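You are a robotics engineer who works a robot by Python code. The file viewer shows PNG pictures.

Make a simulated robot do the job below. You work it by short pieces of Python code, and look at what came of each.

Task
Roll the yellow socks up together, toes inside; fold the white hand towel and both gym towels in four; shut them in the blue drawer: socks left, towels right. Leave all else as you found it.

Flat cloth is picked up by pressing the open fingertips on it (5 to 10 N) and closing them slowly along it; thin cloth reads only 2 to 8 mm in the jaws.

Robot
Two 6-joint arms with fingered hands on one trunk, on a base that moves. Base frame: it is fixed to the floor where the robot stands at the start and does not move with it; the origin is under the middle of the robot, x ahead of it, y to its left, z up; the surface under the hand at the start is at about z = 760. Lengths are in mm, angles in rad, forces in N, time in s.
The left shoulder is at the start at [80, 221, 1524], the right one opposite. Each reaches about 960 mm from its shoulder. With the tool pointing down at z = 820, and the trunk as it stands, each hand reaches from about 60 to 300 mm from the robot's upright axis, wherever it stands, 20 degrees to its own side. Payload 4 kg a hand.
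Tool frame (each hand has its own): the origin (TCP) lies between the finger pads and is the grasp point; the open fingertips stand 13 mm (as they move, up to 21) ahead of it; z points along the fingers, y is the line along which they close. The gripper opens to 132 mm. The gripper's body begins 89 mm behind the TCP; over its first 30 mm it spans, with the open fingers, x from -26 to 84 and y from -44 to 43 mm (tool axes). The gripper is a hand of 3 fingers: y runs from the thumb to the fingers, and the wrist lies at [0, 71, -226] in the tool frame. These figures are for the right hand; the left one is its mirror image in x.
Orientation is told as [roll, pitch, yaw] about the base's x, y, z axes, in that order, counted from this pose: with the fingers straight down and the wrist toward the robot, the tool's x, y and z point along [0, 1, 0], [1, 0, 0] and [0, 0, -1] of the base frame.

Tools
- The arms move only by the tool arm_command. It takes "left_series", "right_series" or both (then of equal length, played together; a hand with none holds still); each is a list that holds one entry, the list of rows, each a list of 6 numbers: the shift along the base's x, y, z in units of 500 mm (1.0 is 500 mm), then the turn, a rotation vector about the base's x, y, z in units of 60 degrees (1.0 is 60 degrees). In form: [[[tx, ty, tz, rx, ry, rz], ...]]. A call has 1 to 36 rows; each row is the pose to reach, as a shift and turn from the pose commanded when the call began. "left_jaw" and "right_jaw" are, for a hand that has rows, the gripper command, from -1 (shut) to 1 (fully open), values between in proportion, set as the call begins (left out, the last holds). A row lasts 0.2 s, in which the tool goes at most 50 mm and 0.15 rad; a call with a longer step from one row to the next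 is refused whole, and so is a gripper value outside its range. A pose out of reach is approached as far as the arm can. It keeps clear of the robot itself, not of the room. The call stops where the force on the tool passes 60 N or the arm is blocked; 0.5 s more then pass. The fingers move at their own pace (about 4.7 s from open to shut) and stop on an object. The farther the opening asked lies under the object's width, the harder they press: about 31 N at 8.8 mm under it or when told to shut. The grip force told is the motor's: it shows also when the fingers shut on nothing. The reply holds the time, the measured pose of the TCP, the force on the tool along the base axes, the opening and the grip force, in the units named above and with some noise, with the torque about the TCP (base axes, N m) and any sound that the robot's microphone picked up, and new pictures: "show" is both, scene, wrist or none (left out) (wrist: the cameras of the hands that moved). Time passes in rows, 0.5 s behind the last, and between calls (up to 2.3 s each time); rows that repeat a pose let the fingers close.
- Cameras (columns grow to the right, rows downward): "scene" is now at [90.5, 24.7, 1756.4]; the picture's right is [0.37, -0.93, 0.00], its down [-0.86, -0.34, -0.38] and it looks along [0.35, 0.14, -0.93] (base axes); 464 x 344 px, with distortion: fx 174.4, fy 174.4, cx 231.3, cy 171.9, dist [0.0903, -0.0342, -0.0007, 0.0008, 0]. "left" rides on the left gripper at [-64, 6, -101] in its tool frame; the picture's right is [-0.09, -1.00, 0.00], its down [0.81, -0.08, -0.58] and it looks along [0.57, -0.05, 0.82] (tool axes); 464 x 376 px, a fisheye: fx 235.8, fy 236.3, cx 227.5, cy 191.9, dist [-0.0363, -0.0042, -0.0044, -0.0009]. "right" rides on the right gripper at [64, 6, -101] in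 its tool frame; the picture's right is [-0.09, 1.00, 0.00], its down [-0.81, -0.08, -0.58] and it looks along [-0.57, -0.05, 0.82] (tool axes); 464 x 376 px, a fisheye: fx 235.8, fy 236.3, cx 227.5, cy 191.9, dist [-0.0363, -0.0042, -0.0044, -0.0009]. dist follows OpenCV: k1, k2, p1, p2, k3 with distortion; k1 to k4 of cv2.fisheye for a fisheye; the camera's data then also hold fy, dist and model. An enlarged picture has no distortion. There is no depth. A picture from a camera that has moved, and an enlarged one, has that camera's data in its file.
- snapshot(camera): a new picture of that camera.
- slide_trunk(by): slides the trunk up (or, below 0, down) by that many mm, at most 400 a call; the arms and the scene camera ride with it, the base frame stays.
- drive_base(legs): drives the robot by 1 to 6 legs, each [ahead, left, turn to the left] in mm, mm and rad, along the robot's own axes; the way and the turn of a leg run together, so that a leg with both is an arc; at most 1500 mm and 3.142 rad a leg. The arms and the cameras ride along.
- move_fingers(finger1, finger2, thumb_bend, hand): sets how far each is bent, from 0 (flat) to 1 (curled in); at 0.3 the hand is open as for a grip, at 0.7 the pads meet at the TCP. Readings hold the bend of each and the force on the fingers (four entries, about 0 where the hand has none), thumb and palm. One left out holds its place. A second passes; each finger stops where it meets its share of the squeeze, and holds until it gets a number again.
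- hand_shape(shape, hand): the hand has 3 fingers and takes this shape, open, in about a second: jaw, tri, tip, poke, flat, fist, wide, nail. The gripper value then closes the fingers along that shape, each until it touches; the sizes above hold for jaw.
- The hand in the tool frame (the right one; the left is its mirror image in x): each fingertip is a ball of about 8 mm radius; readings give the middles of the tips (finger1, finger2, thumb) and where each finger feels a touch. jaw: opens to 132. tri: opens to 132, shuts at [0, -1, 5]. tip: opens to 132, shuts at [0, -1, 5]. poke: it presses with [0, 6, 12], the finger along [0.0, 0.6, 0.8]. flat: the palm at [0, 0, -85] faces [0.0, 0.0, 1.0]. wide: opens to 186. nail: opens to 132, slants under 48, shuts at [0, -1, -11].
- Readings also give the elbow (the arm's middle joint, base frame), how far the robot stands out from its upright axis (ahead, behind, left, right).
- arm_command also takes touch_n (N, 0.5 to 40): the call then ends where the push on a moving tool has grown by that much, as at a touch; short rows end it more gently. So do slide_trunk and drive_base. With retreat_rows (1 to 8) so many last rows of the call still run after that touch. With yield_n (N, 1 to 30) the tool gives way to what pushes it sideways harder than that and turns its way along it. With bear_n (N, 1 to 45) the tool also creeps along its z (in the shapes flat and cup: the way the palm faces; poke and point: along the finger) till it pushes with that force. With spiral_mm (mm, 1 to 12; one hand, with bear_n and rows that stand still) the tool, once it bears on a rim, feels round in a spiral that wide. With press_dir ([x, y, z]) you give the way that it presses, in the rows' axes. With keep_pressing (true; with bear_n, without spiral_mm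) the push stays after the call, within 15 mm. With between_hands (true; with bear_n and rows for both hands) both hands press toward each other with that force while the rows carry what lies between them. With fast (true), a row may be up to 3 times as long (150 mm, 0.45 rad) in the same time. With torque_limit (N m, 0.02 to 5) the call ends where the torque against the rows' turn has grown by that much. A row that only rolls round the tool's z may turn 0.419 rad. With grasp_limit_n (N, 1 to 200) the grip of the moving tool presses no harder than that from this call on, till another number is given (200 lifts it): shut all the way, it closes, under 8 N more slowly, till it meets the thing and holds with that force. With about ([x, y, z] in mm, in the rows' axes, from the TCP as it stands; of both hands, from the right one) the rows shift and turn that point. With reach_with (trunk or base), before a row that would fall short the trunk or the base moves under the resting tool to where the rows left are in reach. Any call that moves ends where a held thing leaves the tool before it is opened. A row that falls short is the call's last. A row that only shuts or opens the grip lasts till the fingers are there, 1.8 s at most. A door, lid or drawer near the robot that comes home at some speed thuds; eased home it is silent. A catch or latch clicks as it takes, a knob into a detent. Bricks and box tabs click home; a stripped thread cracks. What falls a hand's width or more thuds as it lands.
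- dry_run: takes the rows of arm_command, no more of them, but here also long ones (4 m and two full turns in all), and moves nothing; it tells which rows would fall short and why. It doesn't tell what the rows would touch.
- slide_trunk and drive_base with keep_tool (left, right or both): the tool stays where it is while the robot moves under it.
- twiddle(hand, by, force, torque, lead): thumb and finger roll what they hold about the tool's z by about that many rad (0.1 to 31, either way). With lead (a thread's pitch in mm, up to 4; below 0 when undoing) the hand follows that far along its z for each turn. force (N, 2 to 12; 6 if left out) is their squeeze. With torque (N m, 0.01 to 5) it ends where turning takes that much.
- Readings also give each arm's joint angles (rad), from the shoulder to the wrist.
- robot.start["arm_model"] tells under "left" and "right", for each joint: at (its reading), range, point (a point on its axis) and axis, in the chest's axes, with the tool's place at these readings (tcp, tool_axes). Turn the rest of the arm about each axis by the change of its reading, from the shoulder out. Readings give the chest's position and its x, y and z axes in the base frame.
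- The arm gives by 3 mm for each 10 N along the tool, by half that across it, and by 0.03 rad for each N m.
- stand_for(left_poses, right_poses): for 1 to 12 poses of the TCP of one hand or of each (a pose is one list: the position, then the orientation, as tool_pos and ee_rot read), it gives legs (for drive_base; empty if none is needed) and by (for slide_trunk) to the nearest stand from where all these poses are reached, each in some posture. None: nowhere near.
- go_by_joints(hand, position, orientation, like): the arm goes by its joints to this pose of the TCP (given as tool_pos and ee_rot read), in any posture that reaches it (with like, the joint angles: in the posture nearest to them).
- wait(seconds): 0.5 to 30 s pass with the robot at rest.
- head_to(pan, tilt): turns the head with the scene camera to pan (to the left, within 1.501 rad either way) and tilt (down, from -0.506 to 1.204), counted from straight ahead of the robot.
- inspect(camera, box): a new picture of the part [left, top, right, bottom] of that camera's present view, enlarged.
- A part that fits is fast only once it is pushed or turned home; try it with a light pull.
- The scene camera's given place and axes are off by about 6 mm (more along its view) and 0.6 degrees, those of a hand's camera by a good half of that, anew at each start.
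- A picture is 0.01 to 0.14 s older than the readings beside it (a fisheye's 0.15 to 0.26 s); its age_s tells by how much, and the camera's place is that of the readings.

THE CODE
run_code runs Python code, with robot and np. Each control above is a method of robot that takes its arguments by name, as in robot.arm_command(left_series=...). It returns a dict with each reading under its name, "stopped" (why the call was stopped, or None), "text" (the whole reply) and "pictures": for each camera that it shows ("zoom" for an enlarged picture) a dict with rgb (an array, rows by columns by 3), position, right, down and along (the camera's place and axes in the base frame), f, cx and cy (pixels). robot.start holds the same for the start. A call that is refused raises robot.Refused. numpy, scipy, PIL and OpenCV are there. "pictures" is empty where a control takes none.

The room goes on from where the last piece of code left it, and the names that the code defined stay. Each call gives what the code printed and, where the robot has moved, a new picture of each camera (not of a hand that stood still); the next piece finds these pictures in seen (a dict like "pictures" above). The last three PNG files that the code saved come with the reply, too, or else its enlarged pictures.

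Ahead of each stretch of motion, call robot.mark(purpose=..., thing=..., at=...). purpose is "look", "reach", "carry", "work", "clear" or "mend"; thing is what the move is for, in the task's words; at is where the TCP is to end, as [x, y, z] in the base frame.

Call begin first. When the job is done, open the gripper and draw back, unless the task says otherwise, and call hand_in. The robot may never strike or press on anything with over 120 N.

Request:
begin()

```text
The code runs in /workdir/runs/start0.
t: 0.0
left_tool_pos: [432.0, 525.8, 859.3]
left_ee_rot: [0.0, 0.0, 0.0]
left_force: [0.0, 0.0, 0.0]
left_ft_torque: [0.0, 0.0, 0.0]
left_gripper_width: 131.9
left_grasp_force: 0.0
left_shape: jaw
left_bend: [0.3, 0.3, 0.3]
left_finger forces: [0.0, 0.1, 0.1, 0.0, 0.1, 0.1]
left_fingertips: [[-12.0, 73.9, 4.2], [12.5, 74.6, 4.7], [-0.3, -75.2, 4.6]]
left_joint angles: [0.627, 0.436, 0.0, 0.913, -0.41, -1.915, -0.651]
left_elbow: [236.0, 334.0, 1200.0]
right_tool_pos: [567.3, 26.7, 940.6]
right_ee_rot: [0.0, 0.0, 0.0]
right_force: [0.0, 0.0, 0.0]
right_ft_torque: [0.0, 0.0, 0.0]
right_gripper_width: 131.9
right_grasp_force: 0.2
right_shape: jaw
right_bend: [0.3, 0.3, 0.3]
right_finger forces: [0.0, 0.0, 0.0, 0.0, 0.1, 0.0]
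right_fingertips: [[12.4, 74.6, 4.8], [-11.7, 73.5, 4.5], [0.0, -75.6, 3.6]]
right_joint angles: [-0.417, 0.726, 0.0, 0.66, 0.293, -2.019, 0.459]
right_elbow: [334.0, -108.0, 1269.0]
trunk travel left (down, up): [-776.0, 64.0]
robot x, y, heading: [-1.2, 1.4, -0.0]
stands out: [700.0, 290.0, 580.0, 310.0]
chest position: [4.5, 2.3, 1523.6]
chest axes: [[1.0, 0.0, -0.0029], [0.0, 1.0, -0.0015], [0.0029, 0.0015, 1.0]]
head pan, tilt: [0.379, 1.182]
at 0 s; pictures: scene, right, left
```

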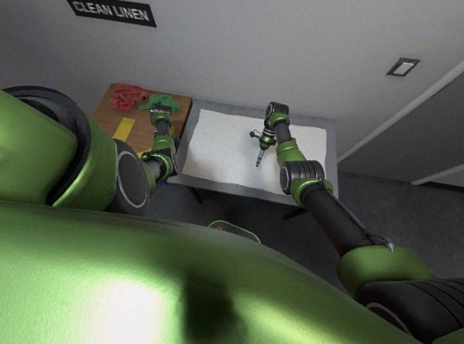

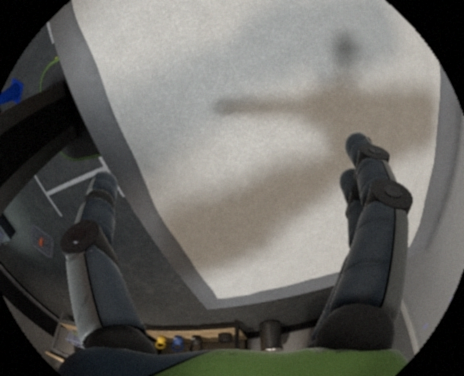

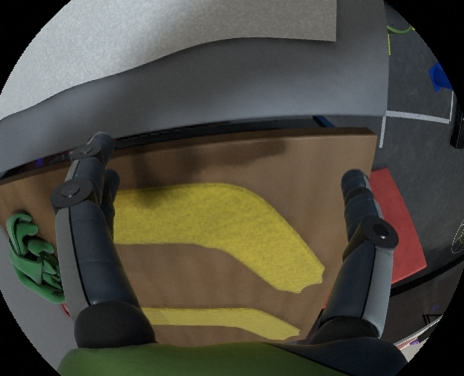

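```python
print(robot.start.keys())
for k,v in robot.start['pictures'].items():
    print(k,{a:(b if a!='rgb' else b.shape) for a,b in v.items()})
print(robot.start['arm_model'])
r=robot.inspect(camera='scene',box=[80,60,220,190])
r=robot.inspect(camera='scene',box=[170,80,350,220])
r=robot.inspect(camera='scene',box=[0,0,464,344])
print(r['text'])
print({a:(b if a!='rgb' else b.shape) for a,b in r['pictures']['zoom'].items()})
```

```text
dict_keys(['stopped', 'text', 't', 'left_tool_pos', 'left_ee_rot', 'left_force', 'left_ft_torque', 'left_gripper_width', 'left_grasp_force', 'left_shape', 'left_bend', 'left_finger forces', 'left_fingertips', 'left_joint angles', 'left_elbow', 'right_tool_pos', 'right_ee_rot', 'right_force', 'right_ft_torque', 'right_gripper_width', 'right_grasp_force', 'right_shape', 'right_bend', 'right_finger forces', 'right_fingertips', 'right_joint angles', 'right_elbow', 'trunk travel left (down, up)', 'robot x, y, heading', 'stands out', 'chest position', 'chest axes', 'head pan, tilt', 'pictures', 'arm_model'])
scene {'position': array([  90.5,   24.7, 1756.4]), 'right': array([ 3.70e-01, -9.29e-01,  3.00e-04]), 'down': array([-0.8605, -0.3428, -0.3767]), 'along': array([ 0.3501,  0.1391, -0.9263]), 'f': 174.4, 'cx': 231.3, 'cy': 171.9, 'fy': 174.4, 'dist': array([ 0.0903, -0.0342, -0.0007,  0.0008,  0.    ]), 'model': 'radial', 'age_s': 0.035, 'rgb': (344, 464, 3)}
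right {'position': array([ 573.3,   90.9, 1042.2]), 'right': array([ 9.955e-01, -9.460e-02,  3.000e-04]), 'down': array([-0.0775, -0.8134,  0.5765]), 'along': array([-0.0543, -0.574 , -0.817 ]), 'f': 235.8, 'cx': 227.5, 'cy': 191.9, 'fy': 236.3, 'dist': array([-0.0363, -0.0042, -0.0044, -0.0009]), 'model': 'fisheye', 'age_s': 0.191, 'rgb': (376, 464, 3)}
left {'position': array([437.1, 461.9, 960.9]), 'right': array([-0.9957, -0.092 ,  0.0013]), 'down': array([-0.0745,  0.8152,  0.5743]), 'along': array([-0.0539,  0.5718, -0.8186]), 'f': 235.8, 'cx': 227.5, 'cy': 191.9, 'fy': 236.3, 'dist': array([-0.0363, -0.0042, -0.0044, -0.0009]), 'model': 'fisheye', 'age_s': 0.23, 'rgb': (376, 464, 3)}
{'left': {'at': [0.62605, 0.43563, 0.0, 0.91211, -0.41085, -1.9141, -0.65083], 'range': [[-1.8675, 1.8675], [-1.15192, 2.16421], [0.0, 0.0], [0.03491, 2.56563], [-2.86234, 2.86234], [-2.00713, 2.00713], [-3.00197, 3.00197]], 'point': [[75.2, 218.4, 104.3], [75.5, 218.6, 0.7], [114.3, 246.5, -101.1], [232.6, 331.9, -322.6], [312.5, 389.6, -383.5], [496.4, 522.6, -434.2], [451.7, 522.7, -488.1]], 'axis': [[-0.0029, -0.0015, 1.0], [0.5859, -0.8104, 0.0005], [0.0, 0.0, 0.0], [0.5859, -0.8104, 0.0005], [-0.791, -0.5717, 0.218], [0.4667, -0.7941, -0.3894], [0.6389, -0.0018, 0.7693]], 'slides': [False, False, False, False, False, False, False], 'tcp': [426.9, 523.2, -660.2], 'tool_axes': [[-0.0008, 1.0, 0.003], [1.0, 0.0008, 0.0051], [0.0051, 0.003, -1.0]]}, 'right': {'at': [-0.41748, 0.72606, 0.0, 0.65973, 0.29339, -2.01865, 0.4585], 'range': [[-1.8675, 1.8675], [-1.15192, 2.16421], [0.0, 0.0], [0.03491, 2.56563], [-2.86234, 2.86234], [-2.00713, 2.00713], [-3.00197, 3.00197]], 'point': [[75.2, -223.2, 103.6], [75.5, -223.1, 0.0], [144.0, -192.7, -83.9], [329.8, -110.3, -254.3], [421.9, -69.4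, -311.4], [631.0, 23.3, -353.5], [586.3, 23.5, -407.4]], 'axis': [[0.0029, 0.0015, -1.0], [0.4054, -0.9141, -0.0002], [0.0, 0.0, 0.0], [0.4054, -0.9141, -0.0002], [0.8991, 0.3988, -0.1808], [0.3403, -0.8962, -0.2845], [-0.6377, 0.0024, -0.7703]], 'slides': [False, False, False, False, False, False, False], 'tcp': [561.8, 23.9, -579.5], 'tool_axes': [[0.0007, 1.0, 0.0025], [1.0, -0.0008, 0.0066], [0.0066, 0.0025, -1.0]]}}
0.97 times; it has an f, cx and cy of its own
{'position': array([  90.5,   24.7, 1756.4]), 'right': array([ 3.70e-01, -9.29e-01,  3.00e-04]), 'down': array([-0.8605, -0.3428, -0.3767]), 'along': array([ 0.3501,  0.1391, -0.9263]), 'f': 169.5, 'cx': 232.8, 'cy': 172.5, 'age_s': 0.035, 'rgb': (348, 464, 3)}
at 0 s; pictures: 002_zoom.png, 003_zoom.png, 004_zoom.png
```

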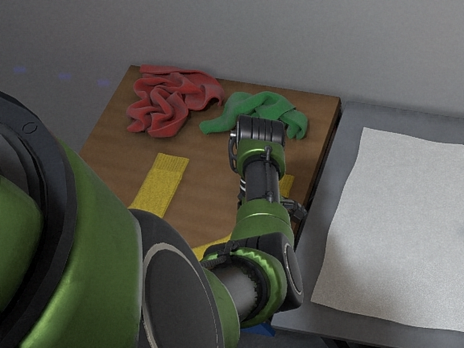

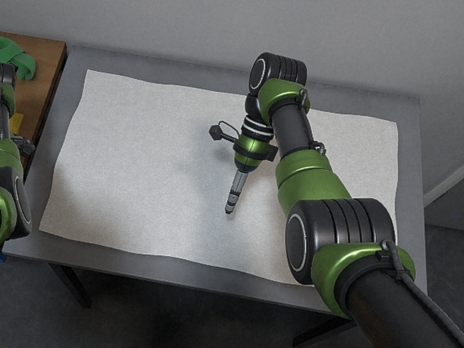

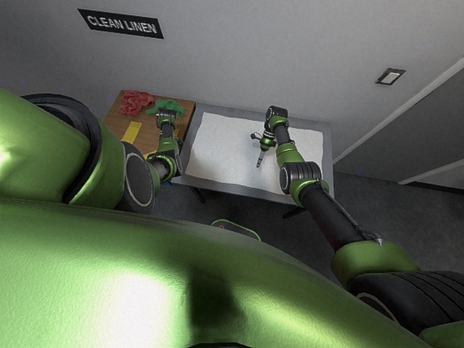

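```python
r=robot.inspect(camera='left',box=[300,60,464,330])
r=robot.inspect(camera='left',box=[0,130,200,340])
r=robot.inspect(camera='right',box=[0,0,200,376])
```

```text
at 0 s; pictures: 005_zoom.png, 006_zoom.png, 007_zoom.png
```

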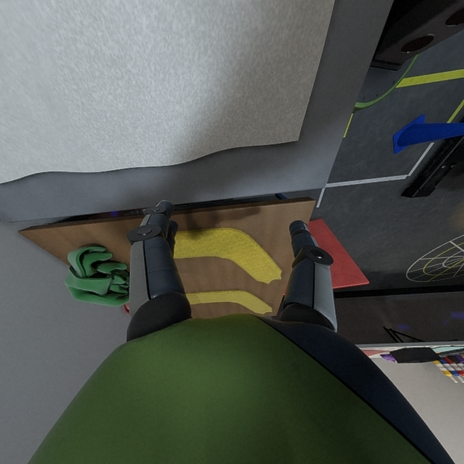

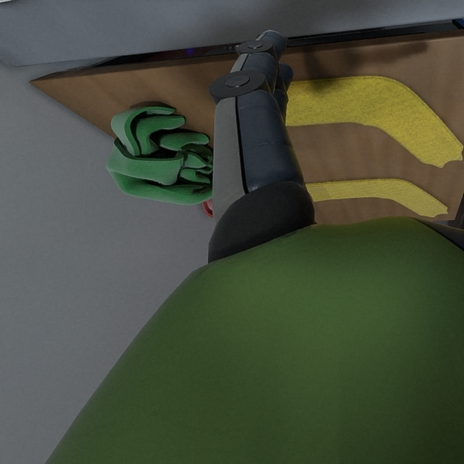

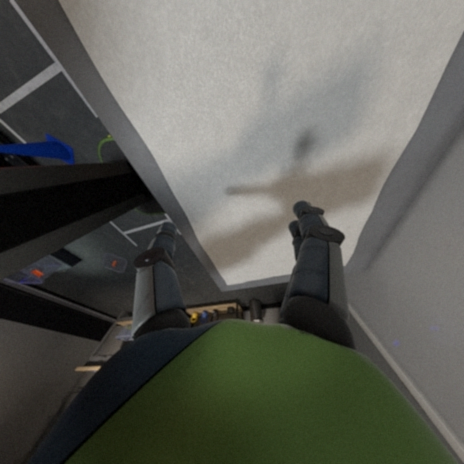

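```python
import cv2, numpy as np
from PIL import Image, ImageDraw
from scipy.spatial.transform import Rotation as Rot
np.set_printoptions(precision=1,suppress=True,linewidth=160)
def proj(p,P):
    P=np.asarray(P,float); d=P-p['position']
    x=d@p['right']; y=d@p['down']; z=d@p['along']
    m=p.get('model'); fy=p.get('fy',p['f'])
    if m=='fisheye':
        r=np.hypot(x,y)+1e-9; th=np.arctan2(r,z); k=p['dist']
        td=th*(1+k[0]*th**2+k[1]*th**4+k[2]*th**6+k[3]*th**8)
        u=x/r*td; v=y/r*td
        bad=th>1.35
    else:
        bad=z<1; z=np.maximum(z,1)
        u=x/z; v=y/z
        if m=='radial':
            k=p['dist']; r2=u*u+v*v; bad=bad|(r2>3.2)
            s=1+k[0]*r2+k[1]*r2**2+k[4]*r2**3
            u,v=u*s+2*k[2]*u*v+k[3]*(r2+2*u*u), v*s+k[2]*(r2+2*v*v)+2*k[3]*u*v
    U=u*p['f']+p['cx']; V=v*fy+p['cy']
    return np.stack([np.where(bad,-1e4,U),np.where(bad,-1e4,V)],-1)
def ray(p,uv):
    uv=np.array(uv,float).reshape(-1,1,2); m=p.get('model')
    K=np.array([[p['f'],0,p['cx']],[0,p.get('fy',p['f']),p['cy']],[0,0,1]])
    if m=='fisheye': n=cv2.fisheye.undistortPoints(uv,K,np.array(p['dist'],float))
    elif m=='radial': n=cv2.undistortPointsIter(uv,K,np.array(p['dist'],float),None,None,(3,100,1e-9))
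    else: n=cv2.undistortPoints(uv,K,None)
    n=n.reshape(-1,2)
    d=n[:,:1]*p['right']+n[:,1:]*p['down']+p['along']
    return d/np.linalg.norm(d,axis=1,keepdims=True)
def onz(p,uv,z):
    d=ray(p,uv); t=(z-p['position'][2])/d[:,2]
    return p['position']+d*t[:,None]
def onx(p,uv,x):
    d=ray(p,uv); t=(x-p['position'][0])/d[:,0]
    return p['position']+d*t[:,None]
def tri(obs):
    A=np.zeros((3,3));b=np.zeros(3)
    for p,uv in obs:
        d=ray(p,uv)[0]; M=np.eye(3)-np.outer(d,d); A+=M; b+=M@p['position']
    X=np.linalg.solve(A,b)
    return X,[float(np.linalg.norm(np.cross(X-p['position'],ray(p,uv)[0]))) for p,uv in obs]
def ortho(ps,z,xr,yr,s=1.0,name='ortho.png',grid=50,pts=None,gain=1.0):
    # picture: up = +x, left = +y
    if isinstance(ps,dict): ps=[ps]
    xs=np.arange(xr[1],xr[0],-1/s); ys=np.arange(yr[1],yr[0],-1/s)
    X,Y=np.meshgrid(xs,ys,indexing='ij'); P=np.stack([X,Y,np.full_like(X,z)],-1)
    out=np.zeros(X.shape+(3,),np.uint8)
    for p in ps:
        uv=proj(p,P).astype(np.float32); h,w=p['rgb'].shape[:2]
        im=cv2.remap(np.ascontiguousarray(p['rgb']),uv[...,0],uv[...,1],cv2.INTER_CUBIC)
        ok=(uv[...,0]>1)&(uv[...,0]<w-2)&(uv[...,1]>1)&(uv[...,1]<h-2)
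        out[ok]=im[ok]
    raw=out.copy()
    out=np.clip(out.astype(float)*gain,0,255).astype(np.uint8)
    I=Image.fromarray(out); D=ImageDraw.Draw(I,'RGBA')
    if grid:
        for x in range(int(np.ceil(xr[0]/grid))*grid,int(xr[1])+1,grid):
            v=(xr[1]-x)*s; D.line([(0,v),(I.width,v)],fill=(0,255,255,70 if x%100==0 else 30))
            if x%100==0 or s>=1.5: D.text((1,v-11),str(x),fill=(0,255,255,255))
        for y in range(int(np.ceil(yr[0]/grid))*grid,int(yr[1])+1,grid):
            u=(yr[1]-y)*s; D.line([(u,0),(u,I.height)],fill=(0,255,255,70 if y%100==0 else 30))
            if y%100==0 or s>=1.5: D.text((u+2,1),str(y),fill=(255,255,0,255))
    if pts is not None:
        for q in pts:
            u=(yr[1]-q[1])*s; v=(xr[1]-q[0])*s; D.ellipse([u-3,v-3,u+3,v+3],outline=(255,0,255,255))
    if name: I.save(name)
    return raw
def zoom(cam,box):
    return robot.inspect(camera=cam,box=[int(b) for b in box])['pictures']['zoom']
def tiles(z,xr,yr,cam='scene',step=90):
    p=robot.snapshot(camera=cam)['pictures'][cam]
    C=np.array([[x,y,z] for x in np.linspace(*xr,7) for y in np.linspace(*yr,7)]); uv=proj(p,C); uv=uv[uv[:,0]>-1e3]
    h,w=p['rgb'].shape[:2]
    l,t=np.maximum(uv.min(0),0); r,b=np.minimum(uv.max(0),[w,h])
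    nx=max(1,int(np.ceil((r-l)/step))); ny=max(1,int(np.ceil((b-t)/step)))
    out=[p]
    for i in range(nx):
        for j in range(ny):
            out.append(zoom(cam,[max(0,l+(r-l)*i/nx-4),max(0,t+(b-t)*j/ny-4),min(w,l+(r-l)*(i+1)/nx+4),min(h,t+(b-t)*(j+1)/ny+4)]))
    return out
S0=tiles(760,(250,900),(-600,1050))
ortho(S0,760,(200,950),(-600,1050),0.8)
L0=robot.start['pictures']['left']; R0=robot.start['pictures']['right']
ortho(L0,760,(200,950),(200,1050),0.9,'oL.png')
ortho(R0,760,(200,950),(-600,300),0.9,'oR.png')
```

```text
at 0 s; pictures: ortho.png, oL.png, oR.png
```

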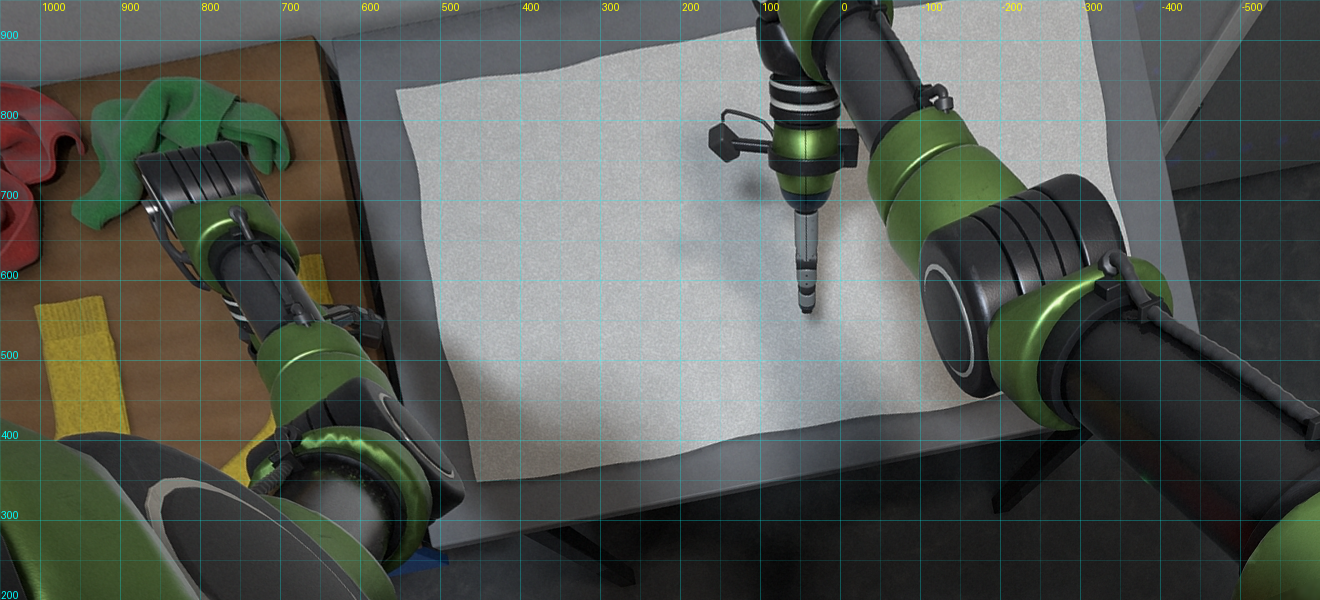

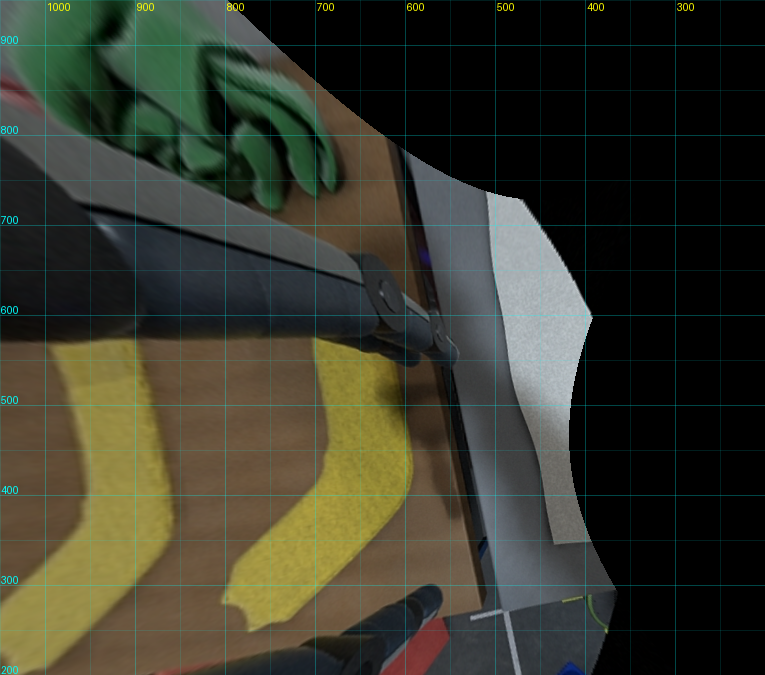

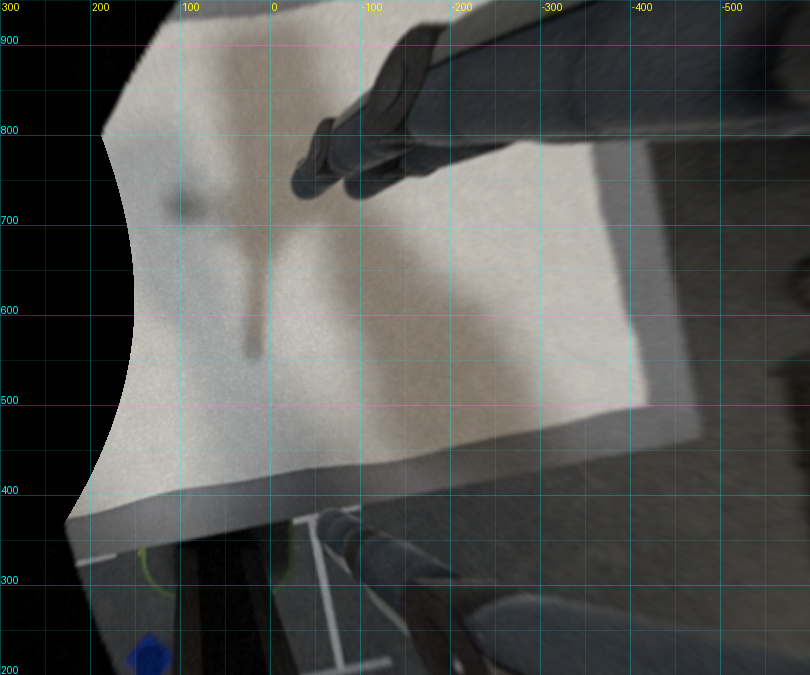

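```python
def show(p,name,scale=2,pts=None,gain=1.0):
    a=np.clip(p['rgb'].astype(float)*gain,0,255).astype(np.uint8)
    I=Image.fromarray(a).resize((int(a.shape[1]*scale),int(a.shape[0]*scale)),Image.BICUBIC); D=ImageDraw.Draw(I,'RGBA')
    for u in range(0,a.shape[1],50):
        D.line([((u+.5)*scale,0),((u+.5)*scale,I.height)],fill=(0,255,255,45)); D.text((u*scale+2,1),str(u),fill=(255,255,0,255))
    for v in range(0,a.shape[0],50):
        D.line([(0,(v+.5)*scale),(I.width,(v+.5)*scale)],fill=(0,255,255,45)); D.text((1,v*scale+1),str(v),fill=(255,255,0,255))
    if pts is not None:
        for u,v in proj(p,np.array(pts,float)):
            u=(u+.5)*scale;v=(v+.5)*scale;D.ellipse([u-4,v-4,u+4,v+4],outline=(255,0,255,255))
    I.save(name)
S=S0[0]
def via(p,xy,z=760): return (p,proj(p,[xy[0],xy[1],z]))
print('towel NL',tri([via(S,(348,455)),via(L0,(346,434))]))
print('table NL',tri([via(S,(264,512)),via(L0,(272,494))]))
print('sock cuff', tri([via(S,(527,950)),via(L0,(524,935))]))
za=zoom('scene',[140,150,210,215]); show(za,'a.png',2,gain=1.6)
zb=zoom('scene',[85,70,205,160]); show(zb,'b.png',2,gain=1.3)
show(L0,'c.png',2)
```

```text
towel NL (array([348.1, 441.8, 776.1]), [7.43519937269402, 7.435199372694091])
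table NL (array([266.1, 502.6, 759.5]), [9.056286906435462, 9.056286906435375])
sock cuff (array([529.5, 957.9, 750.8]), [1.386479415325943, 1.386479415326037])
at 0 s; pictures: a.png, b.png, c.png
```

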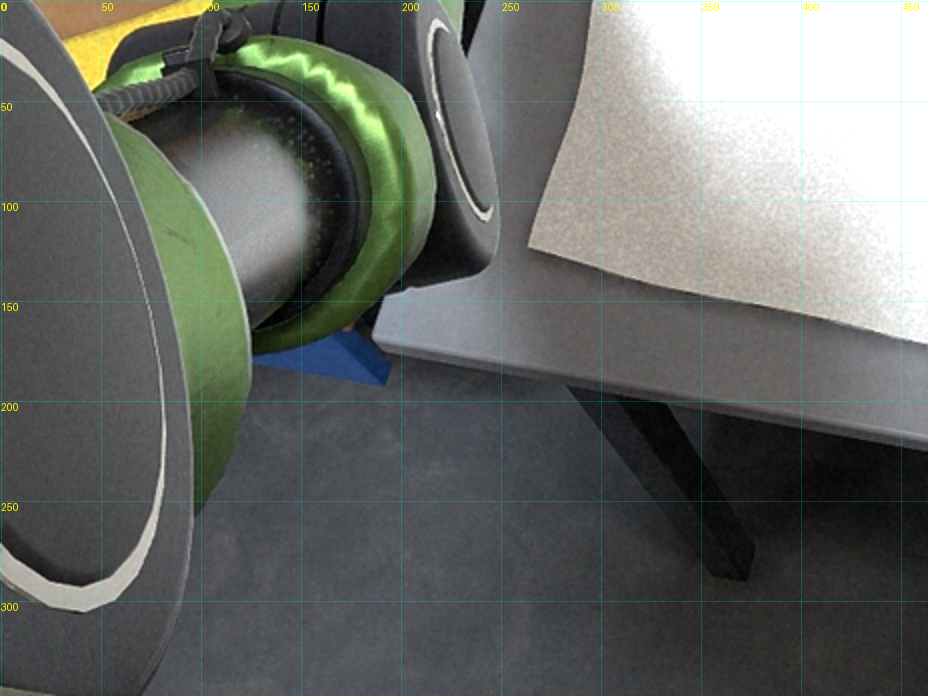

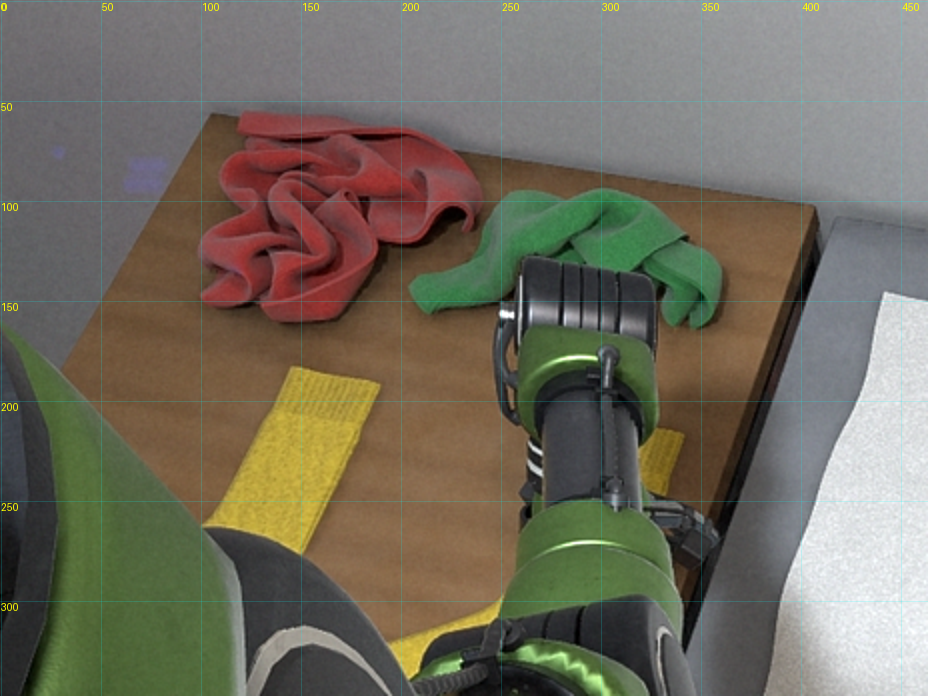

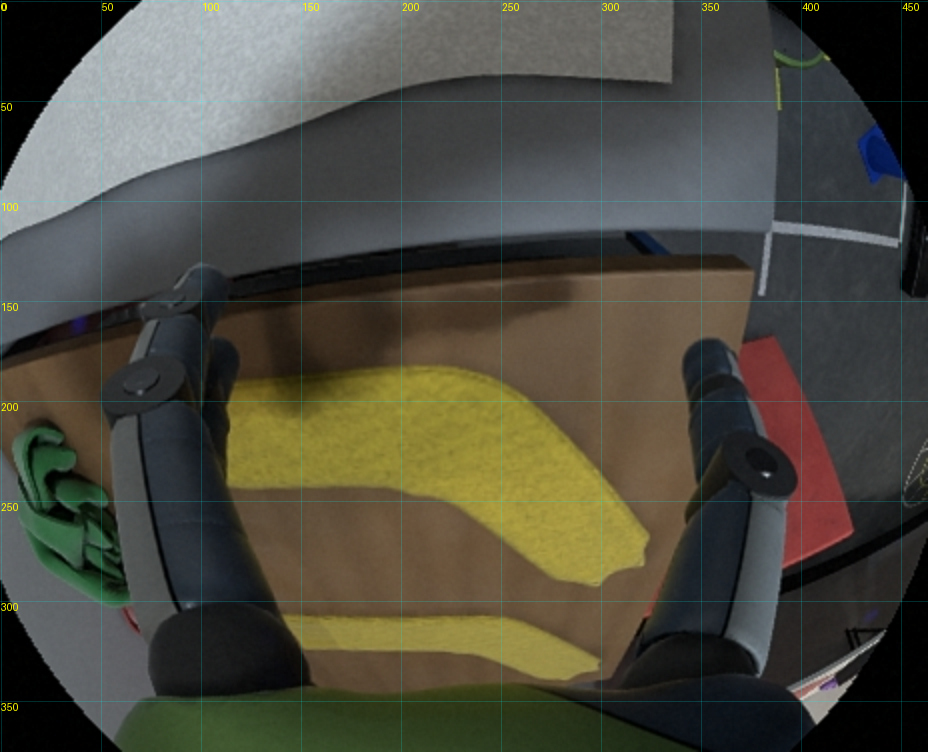

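```python
from scipy.optimize import least_squares
AM=robot.start['arm_model']
R00=np.array([[0,1,0],[1,0,0],[0,0,-1.]]).T
def rpy2R(e): return Rot.from_euler('xyz',e).as_matrix()@R00
def R2rpy(R): return Rot.from_matrix(R@R00.T).as_euler('xyz')
JI=[0,1,3,4,5,6]
def _rod(a,t):
    K=np.array([[0,-a[2],a[1]],[a[2],0,-a[0]],[-a[1],a[0],0]]); return np.eye(3)+np.sin(t)*K+(1-np.cos(t))*K@K
_AM={h:dict(ax=[np.array(a)/(np.linalg.norm(a)+1e-12) for a in AM[h]['axis']],pt=np.array(AM[h]['point']),at=np.array(AM[h]['at']),tcp=np.array(AM[h]['tcp']),Rt=Rot.from_matrix(np.array(AM[h]['tool_axes']).T).as_matrix(),rg=np.array(AM[h]['range'])) for h in AM}
def fk(h,q,full=False):
    m=_AM[h]; R=np.eye(3); t=np.zeros(3); pts=[];axs=[]
    for i in JI:
        pts.append(R@m['pt'][i]+t); axs.append(R@m['ax'][i])
        Ri=_rod(m['ax'][i],q[i]-m['at'][i]); ti=m['pt'][i]-Ri@m['pt'][i]
        t=R@ti+t; R=R@Ri
    if full: return R@m['tcp']+t,R@m['Rt'],np.array(pts),np.array(axs)
    return R@m['tcp']+t,R@m['Rt']
def ik1(h,p,R,q0,it=60):
    m=_AM[h]; q=np.array(q0,float)
    for k in range(it):
        P,Rr,pts,axs=fk(h,q,True)
        e=np.r_[(p-P)/300,Rot.from_matrix(R@Rr.T).as_rotvec()]
        if np.linalg.norm(e)<2e-4: break
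        J=np.r_[np.cross(axs,P-pts).T/300,axs.T]
        dq=J.T@np.linalg.solve(J@J.T+1e-4*np.eye(6)+0.02*min(1,e@e)*np.eye(6),e)
        dq*=min(1,0.4/(np.abs(dq).max()+1e-9))
        q[JI]+=dq; q=np.clip(q,m['rg'][:,0],m['rg'][:,1])
    P,Rr=fk(h,q); err=np.linalg.norm(np.r_[(p-P)/300,Rot.from_matrix(R@Rr.T).as_rotvec()])
    mar=np.minimum(q-m['rg'][:,0],m['rg'][:,1]-q)[JI].min()
    return q,err,mar
def ik(h,p,R,seeds=None):
    s=1 if h=='left' else -1
    if seeds is None: seeds=[[0.2*s,0.4,0,1.0,a,-1.0,b] for a in (0,1,-1) for b in (0,2,-2)]+[[0.2*s,0.4,0,1.0,a,1.0,b] for a in (0,2,-2) for b in (0,2,-2)]
    out=[]
    for q0 in seeds:
        q,e,mar=ik1(h,p,R,q0)
        if e<2e-3 and not any(np.abs(q-o[0]).max()<0.05 for o in out): out.append((q,mar))
    return sorted(out,key=lambda o:-o[1])
np.set_printoptions(precision=2)
for yaw in (0,45,90,135,180,-135,-90,-45):
    for x in (350,550,750):
        o=ik('right',np.array([x,-200,765-1400.]),rpy2R([0,0,np.radians(yaw)]))
        print(yaw,x,[(q[JI],round(m,2)) for q,m in o])
```

```text
0 350 []
0 550 []
0 750 []
45 350 []
45 550 [(array([-0.14,  0.45,  0.97, -0.44, -1.98, -0.71]), np.float64(0.03)), (array([-0.14,  0.45,  0.97,  2.71,  1.98,  2.44]), np.float64(0.03))]
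45 750 []
90 350 [(array([-0.33, -0.24,  1.82,  2.47,  1.78,  1.82]), np.float64(0.22)), (array([-0.33, -0.24,  1.82, -0.67, -1.78, -1.32]), np.float64(0.22))]
90 550 [(array([-0.19,  0.29,  1.21,  2.46,  1.64,  1.76]), np.float64(0.37)), (array([-0.19,  0.29,  1.21, -0.69, -1.64, -1.38]), np.float64(0.37))]
90 750 []
135 350 [(array([-0.31, -0.39,  1.93, -0.65, -1.25, -1.93]), np.float64(0.64)), (array([-0.31, -0.39,  1.93,  2.49,  1.25,  1.22]), np.float64(0.37))]
135 550 [(array([-0.17,  0.14,  1.42, -0.6 , -1.18, -2.06]), np.float64(0.83)), (array([-0.17,  0.14,  1.42,  2.54,  1.18,  1.08]), np.float64(0.33))]
135 750 []
180 350 [(array([-0.11, -0.47,  1.98, -0.1 , -0.82, -2.99]), np.float64(0.01))]
180 550 []
180 750 []
-135 350 [(array([ 0.12, -0.41,  1.94,  0.59, -1.13,  2.09]), np.float64(0.62)), (array([ 0.12, -0.41,  1.94, -2.55,  1.13, -1.05]), np.float64(0.31))]
-135 550 [(array([ 0.06,  0.12,  1.44,  0.56, -1.12,  2.16]), np.float64(0.85)), (array([ 0.06,  0.12,  1.44, -2.58,  1.12, -0.99]), np.float64(0.28))]
-135 750 []
-90 350 [(array([ 0.17, -0.27,  1.84, -2.45,  1.68, -1.7 ]), np.float64(0.32)), (array([ 0.17, -0.27,  1.84,  0.69, -1.68,  1.44]), np.float64(0.32))]
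-90 550 [(array([ 0.1 ,  0.27,  1.24,  0.69, -1.59,  1.45]), np.float64(0.42)), (array([ 0.1 ,  0.27,  1.24, -2.45,  1.59, -1.69]), np.float64(0.41))]
-90 750 []
-45 350 []
-45 550 [(array([ 0.05,  0.43,  1.  ,  0.48, -1.95,  0.79]), np.float64(0.06)), (array([ 0.05,  0.43,  1.  , -2.66,  1.95, -2.35]), np.float64(0.06))]
-45 750 []
at 0 s; pictures: none, as the robot has not moved
```

```python
za=zoom('scene',[195,200,315,260]); show(za,'a.png',2,gain=2.2)
for z in (0,150,300):
    print(z,onz(S,[[210,226],[217,221],[238,226],[255,236],[260,243]],z))
print('chest top corners',onz(zb,[[104,56],[408,101]],760))
print('L cam chest corner',onz(L0,[[376,135],[385,115]],760))
zc=zoom('scene',[290,100,360,220]); show(zc,'b.png',2,gain=1.3)
```

```text
0 [[ 158.95  271.11    0.  ]
 [ 225.49  227.2     0.  ]
 [ 257.84   21.75    0.  ]
 [ 234.66 -156.98    0.  ]
 [ 195.5  -218.16    0.  ]]
150 [[ 153.1   250.07  150.  ]
 [ 213.96  209.91  150.  ]
 [ 243.55   22.    150.  ]
 [ 222.35 -141.46  150.  ]
 [ 186.53 -197.42  150.  ]]
300 [[ 147.26  229.03  300.  ]
 [ 202.43  192.61  300.  ]
 [ 229.26   22.25  300.  ]
 [ 210.04 -125.95  300.  ]
 [ 177.56 -176.68  300.  ]]
chest top corners [[ 794.21 1258.22  760.  ]
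 [ 910.31  659.95  760.  ]]
L cam chest corner [[275.1  515.39 760.  ]
 [270.8  491.01 760.  ]]
at 0 s; pictures: a.png, b.png
```

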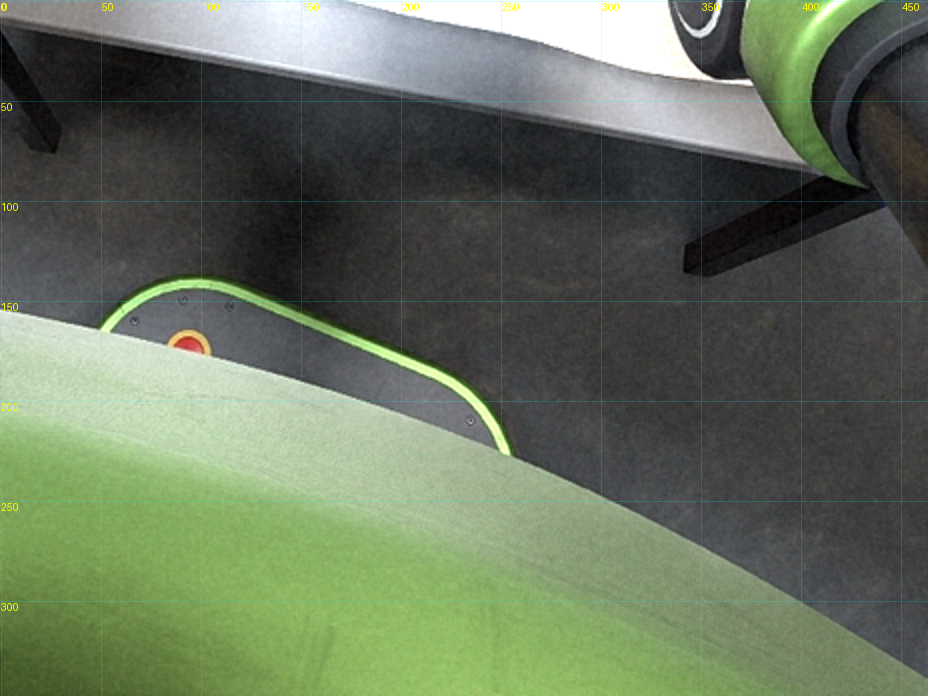

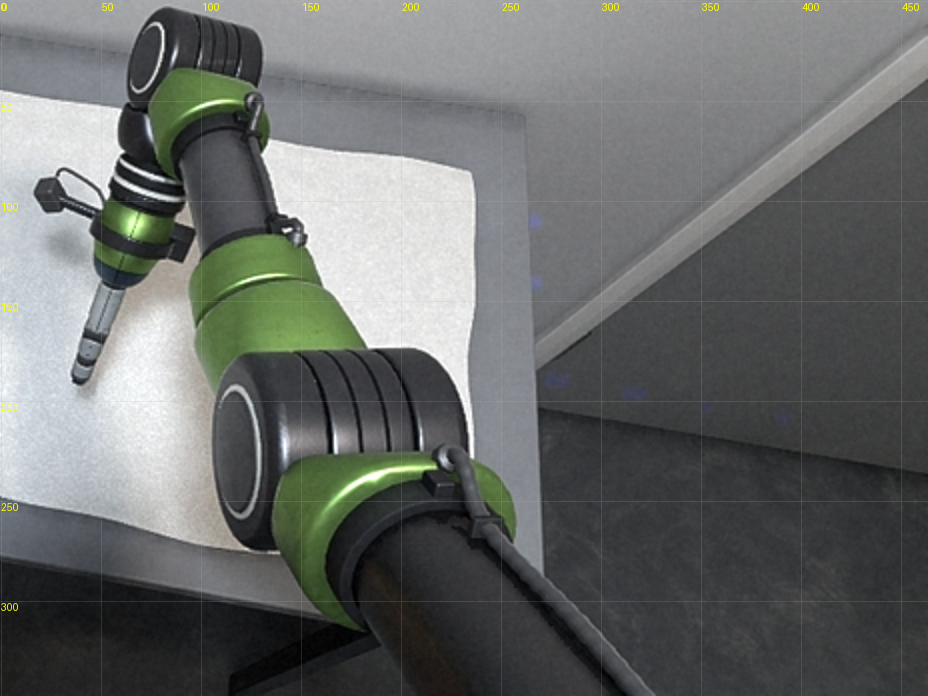

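```python
print('cone',tri([(L0,(438,76)),(R0,(10,92))]))
print('red',onz(L0,[[386,168],[426,265],[392,285],[370,171]],0))
ortho([L0],0,(-2000,1200),(-1000,2600),0.25,'a.png',grid=500,gain=1.6)
ortho([R0],0,(-2000,1200),(-2000,1600),0.25,'b.png',grid=500,gain=1.6)
ortho([S],0,(-500,1500),(-2000,2600),0.25,'c.png',grid=500,gain=1.6)
```

```text
cone (array([-649.86,  250.74,   91.43]), [20.359020005358236, 20.359020005357948])
red [[ -495.26   889.73     0.  ]
 [-1918.09  1919.64     0.  ]
 [-1497.76  2185.95     0.  ]
 [ -384.05   924.84    -0.  ]]
at 0 s; pictures: a.png, b.png, c.png
```

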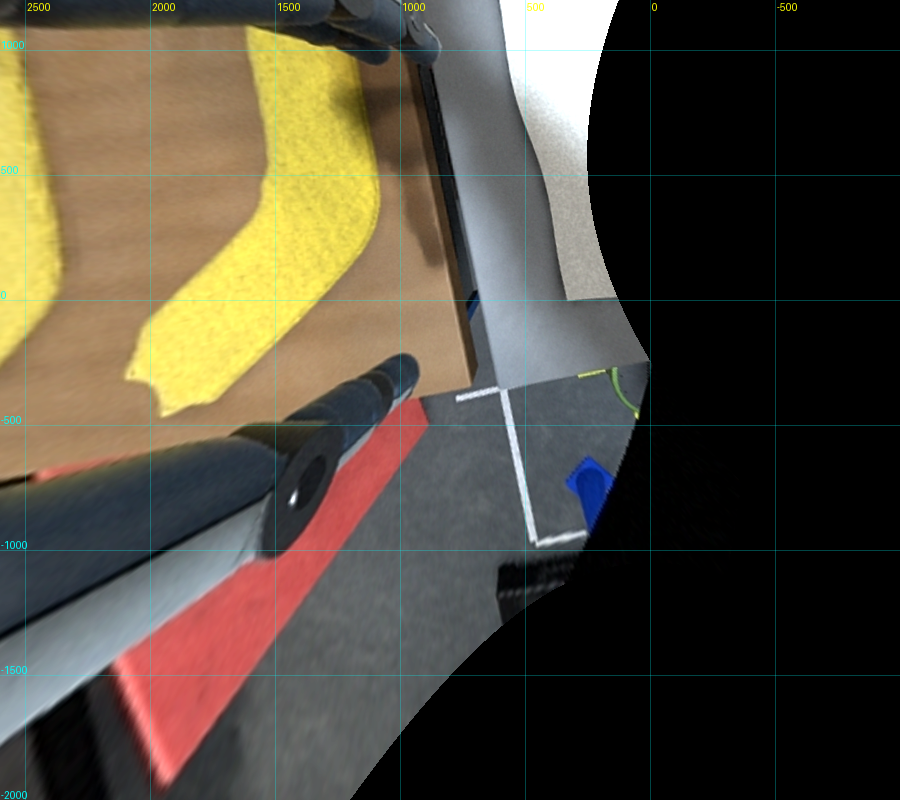

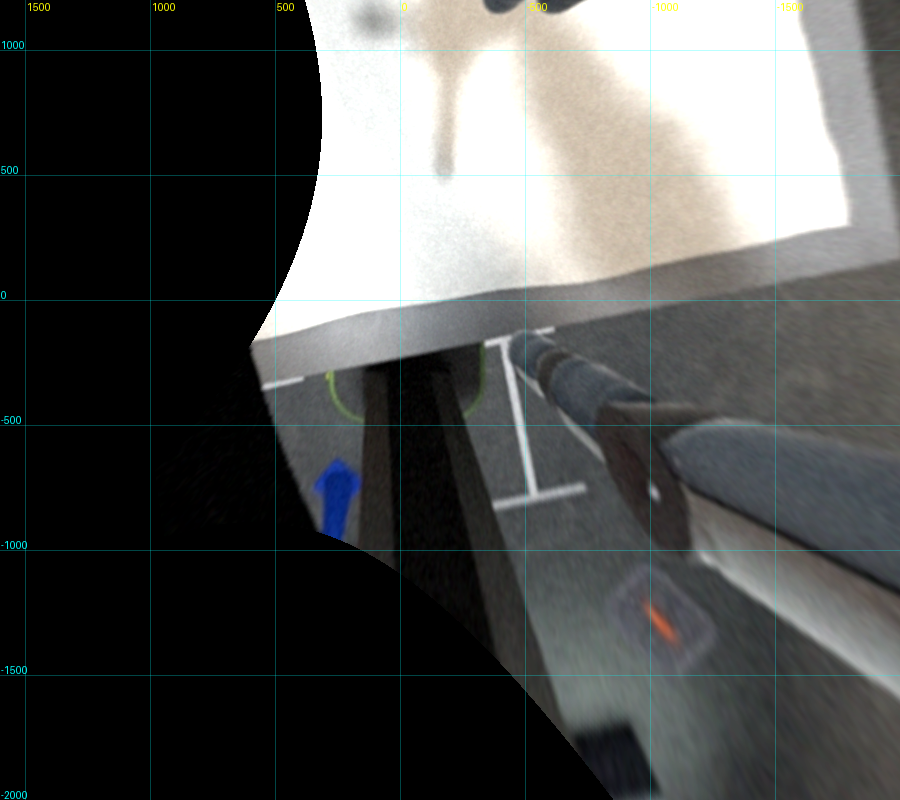

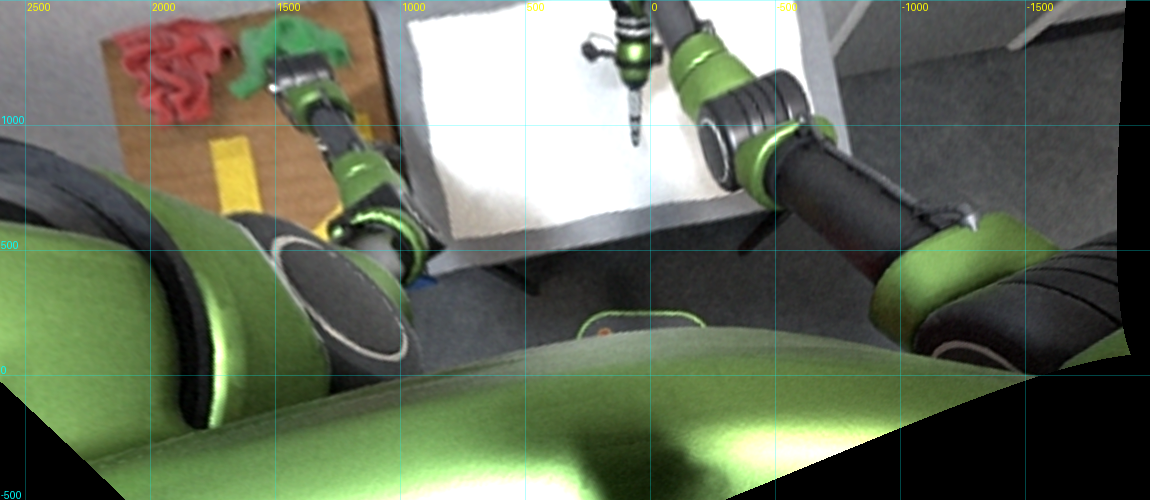

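```python
za=zoom('left',[345,150,440,300]); show(za,'a.png',2,gain=1.3)
zb2=zoom('left',[300,250,400,350]); show(zb2,'b.png',2,gain=1.5)
zc=zoom('left',[290,90,390,170]); show(zc,'c.png',2,gain=1.8)
```

```text
at 0 s; pictures: a.png, b.png, c.png
```

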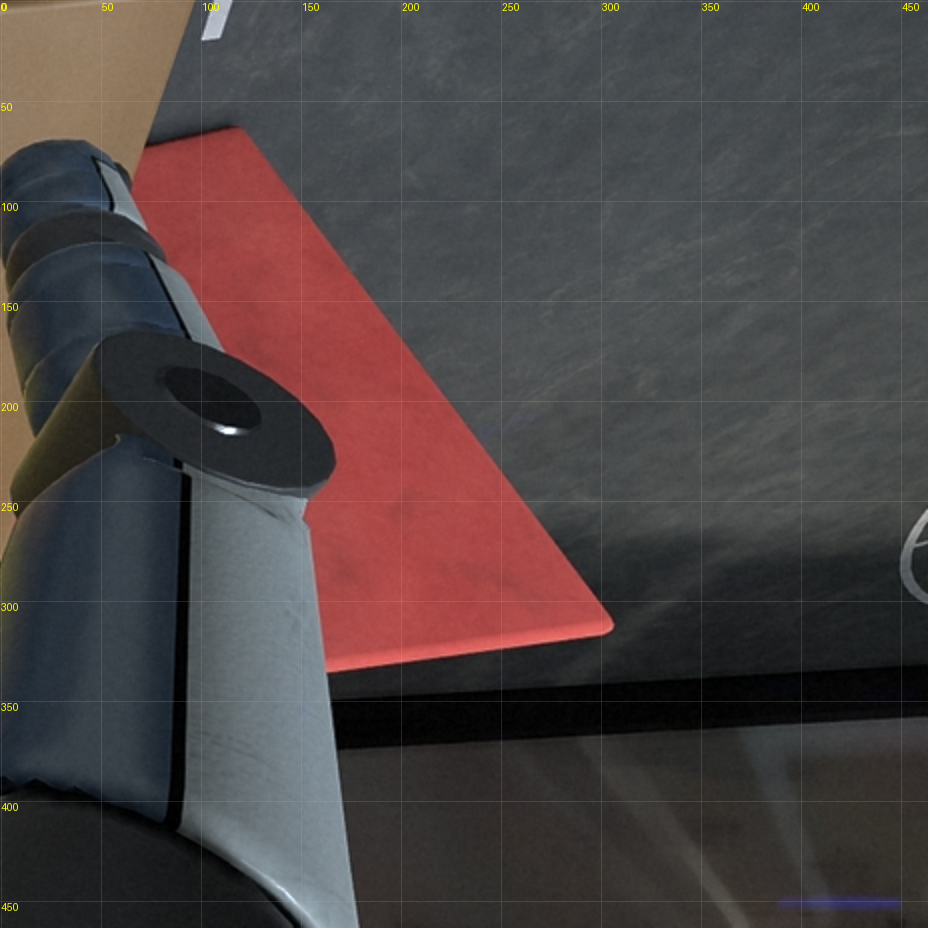

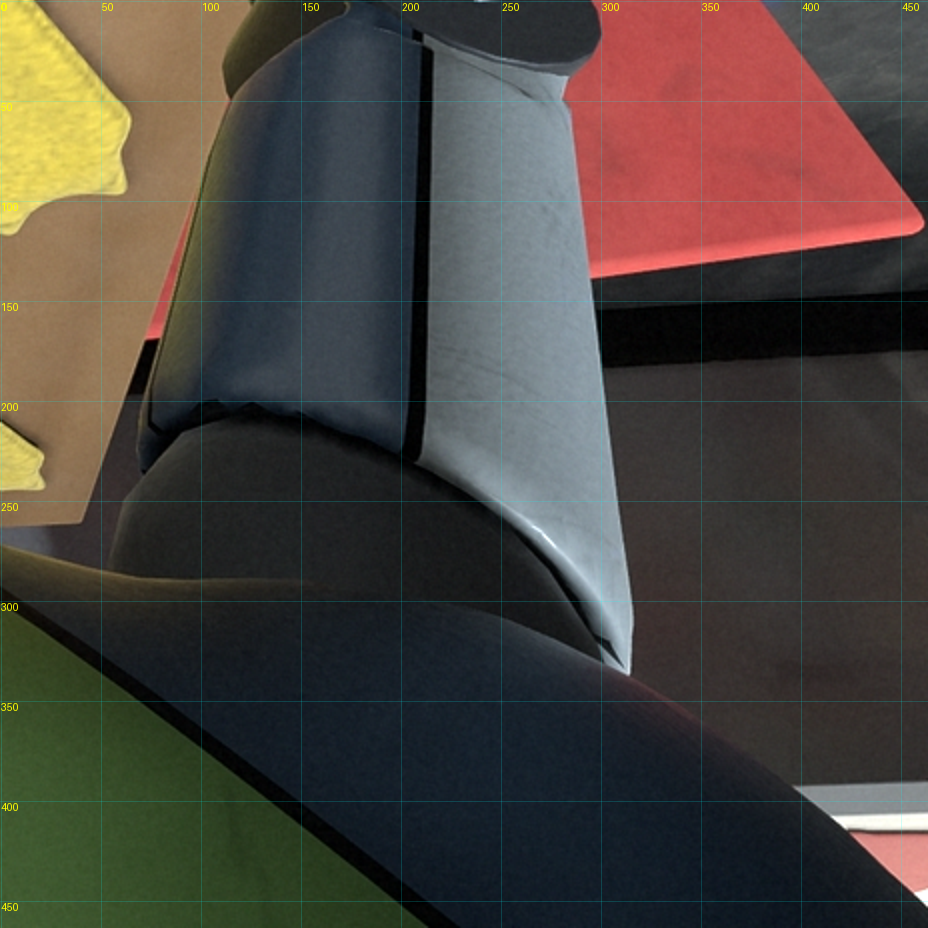

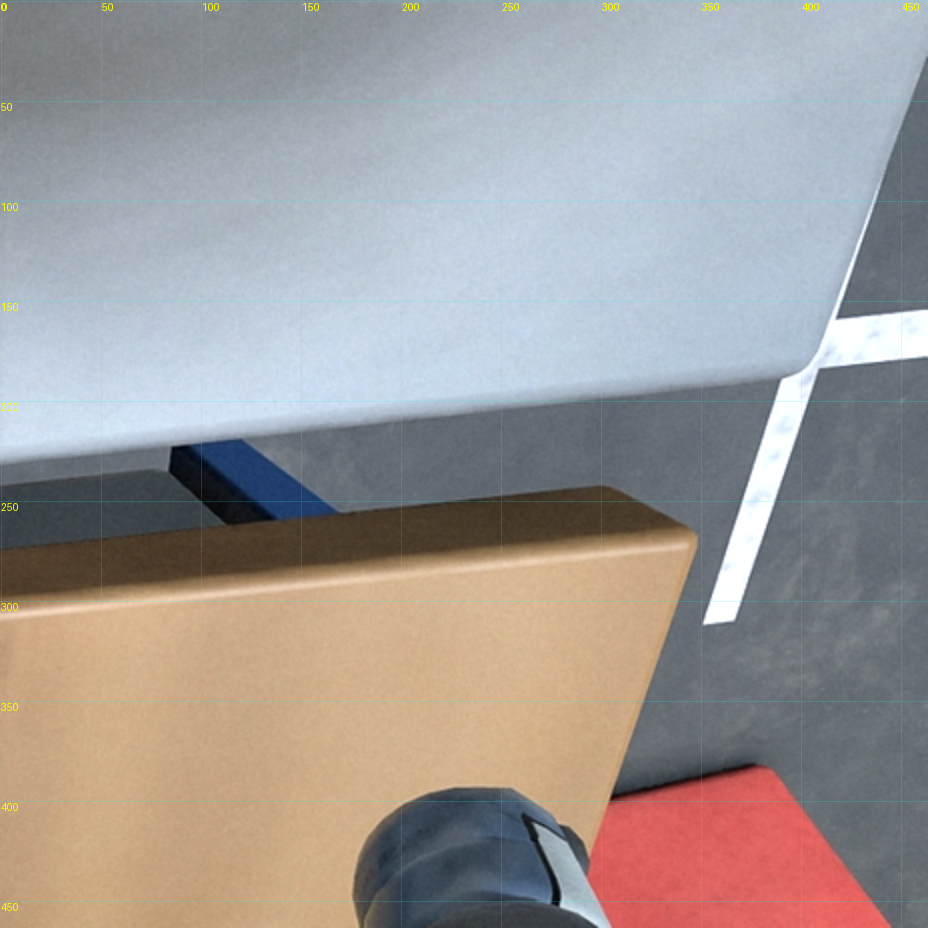

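```python
TH=np.radians(11.0)
RF=Rot.from_euler('z',TH).as_matrix()   # furniture -> base
def W2F(p): return np.asarray(p,float)@RF
def F2W(p): return np.asarray(p,float)@RF.T
print('bottom',W2F(onz(za,[[120,63],[73,73]],0)))
print('bottom c',W2F(onz(zc,[[383,383],[306,400]],0)))
print('far',W2F(onz(za,[[306,313],[164,335]],0)),W2F(onz(zb2,[[73,168]],0)))
print('skirting',W2F(onz(za,[[460,333],[170,349]],0)))
print('white',W2F(onz(zc,[[355,311],[410,175],[460,165]],0)))
print('cam',W2F(L0['position']))
for z in (0,100,200,300,400,500): print(z,W2F(onz(za,[[306,313]],z)),W2F(onz(zb2,[[73,168]],z)))
```

```text
bottom [[-321.76  967.16    0.  ]
 [-210.78  985.36   -0.  ]]
bottom c [[-320.18  967.07    0.  ]
 [-210.2   986.31    0.  ]]
far [[-1528.61  2263.47     0.  ]
 [-1015.81  2387.92     0.  ]] [[-216.27 2543.23    0.  ]]
skirting [[-2302.01  2503.07     0.  ]
 [-1096.43  2519.9      0.  ]]
white [[-235.63  840.02    0.  ]
 [-241.88  653.02    0.  ]
 [-301.5   646.77    0.  ]]
cam [517.2  370.01 960.9 ]
0 [[-1528.61  2263.47     0.  ]] [[-216.27 2543.23    0.  ]]
100 [[-1315.7   2066.42   100.  ]] [[-139.94 2317.07  100.  ]]
200 [[-1102.8   1869.37   200.  ]] [[ -63.61 2090.9   200.  ]]
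300 [[-889.89 1672.32  300.  ]] [[  12.73 1864.74  300.  ]]
400 [[-676.98 1475.27  400.  ]] [[  89.06 1638.57  400.  ]]
500 [[-464.08 1278.22  500.  ]] [[ 165.39 1412.41  500.  ]]
at 0 s; pictures: none, as the robot has not moved
```

```python
zs=zoom('scene',[150,165,190,195]); show(zs,'a.png',2,gain=2.2)
print(zs['rgb'].shape)
za=zoom('scene',[140,150,210,215])
X,e=tri([(za,(193,192)),(zc,(120,218))]); print(W2F(X),e)
X,e=tri([(za,(195,182)),(zc,(86,222))]); print(W2F(X),e)
for z in (0,100,200,300,400,500,600): print(z,W2F(onz(zc,[[120,218],[86,222],[82,235]],z)).ravel(),W2F(onz(za,[[193,192],[195,182]],z)).ravel())
```

```text
(348, 464, 3)
[371.52 488.4  609.07] [7.9599443666983065, 7.959944366698381]
[386.12 491.08 604.55] [8.916430832465881, 8.916430832465924]
0 [125.97 670.92   0.   170.92 671.69  -0.   174.15 688.82   0.  ] [518.15 757.04   0.   538.56 759.72   0.  ]
100 [166.68 639.6  100.   206.96 640.3  100.   209.85 655.64 100.  ] [493.98 714.33 100.   513.22 716.86 100.  ]
200 [207.4  608.29 200.   242.99 608.9  200.   245.55 622.46 200.  ] [469.8  671.63 200.   487.88 674.01 200.  ]
300 [248.11 576.97 300.   279.03 577.51 300.   281.25 589.29 300.  ] [445.63 628.92 300.   462.55 631.15 300.  ]
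400 [288.83 545.66 400.   315.07 546.11 400.   316.95 556.11 400.  ] [421.45 586.22 400.   437.21 588.29 400.  ]
500 [329.54 514.34 500.   351.11 514.71 500.   352.66 522.93 500.  ] [397.28 543.51 500.   411.87 545.44 500.  ]
600 [370.26 483.03 600.   387.14 483.32 600.   388.36 489.75 600.  ] [373.1  500.81 600.   386.54 502.58 600.  ]
at 0 s; pictures: a.png
```

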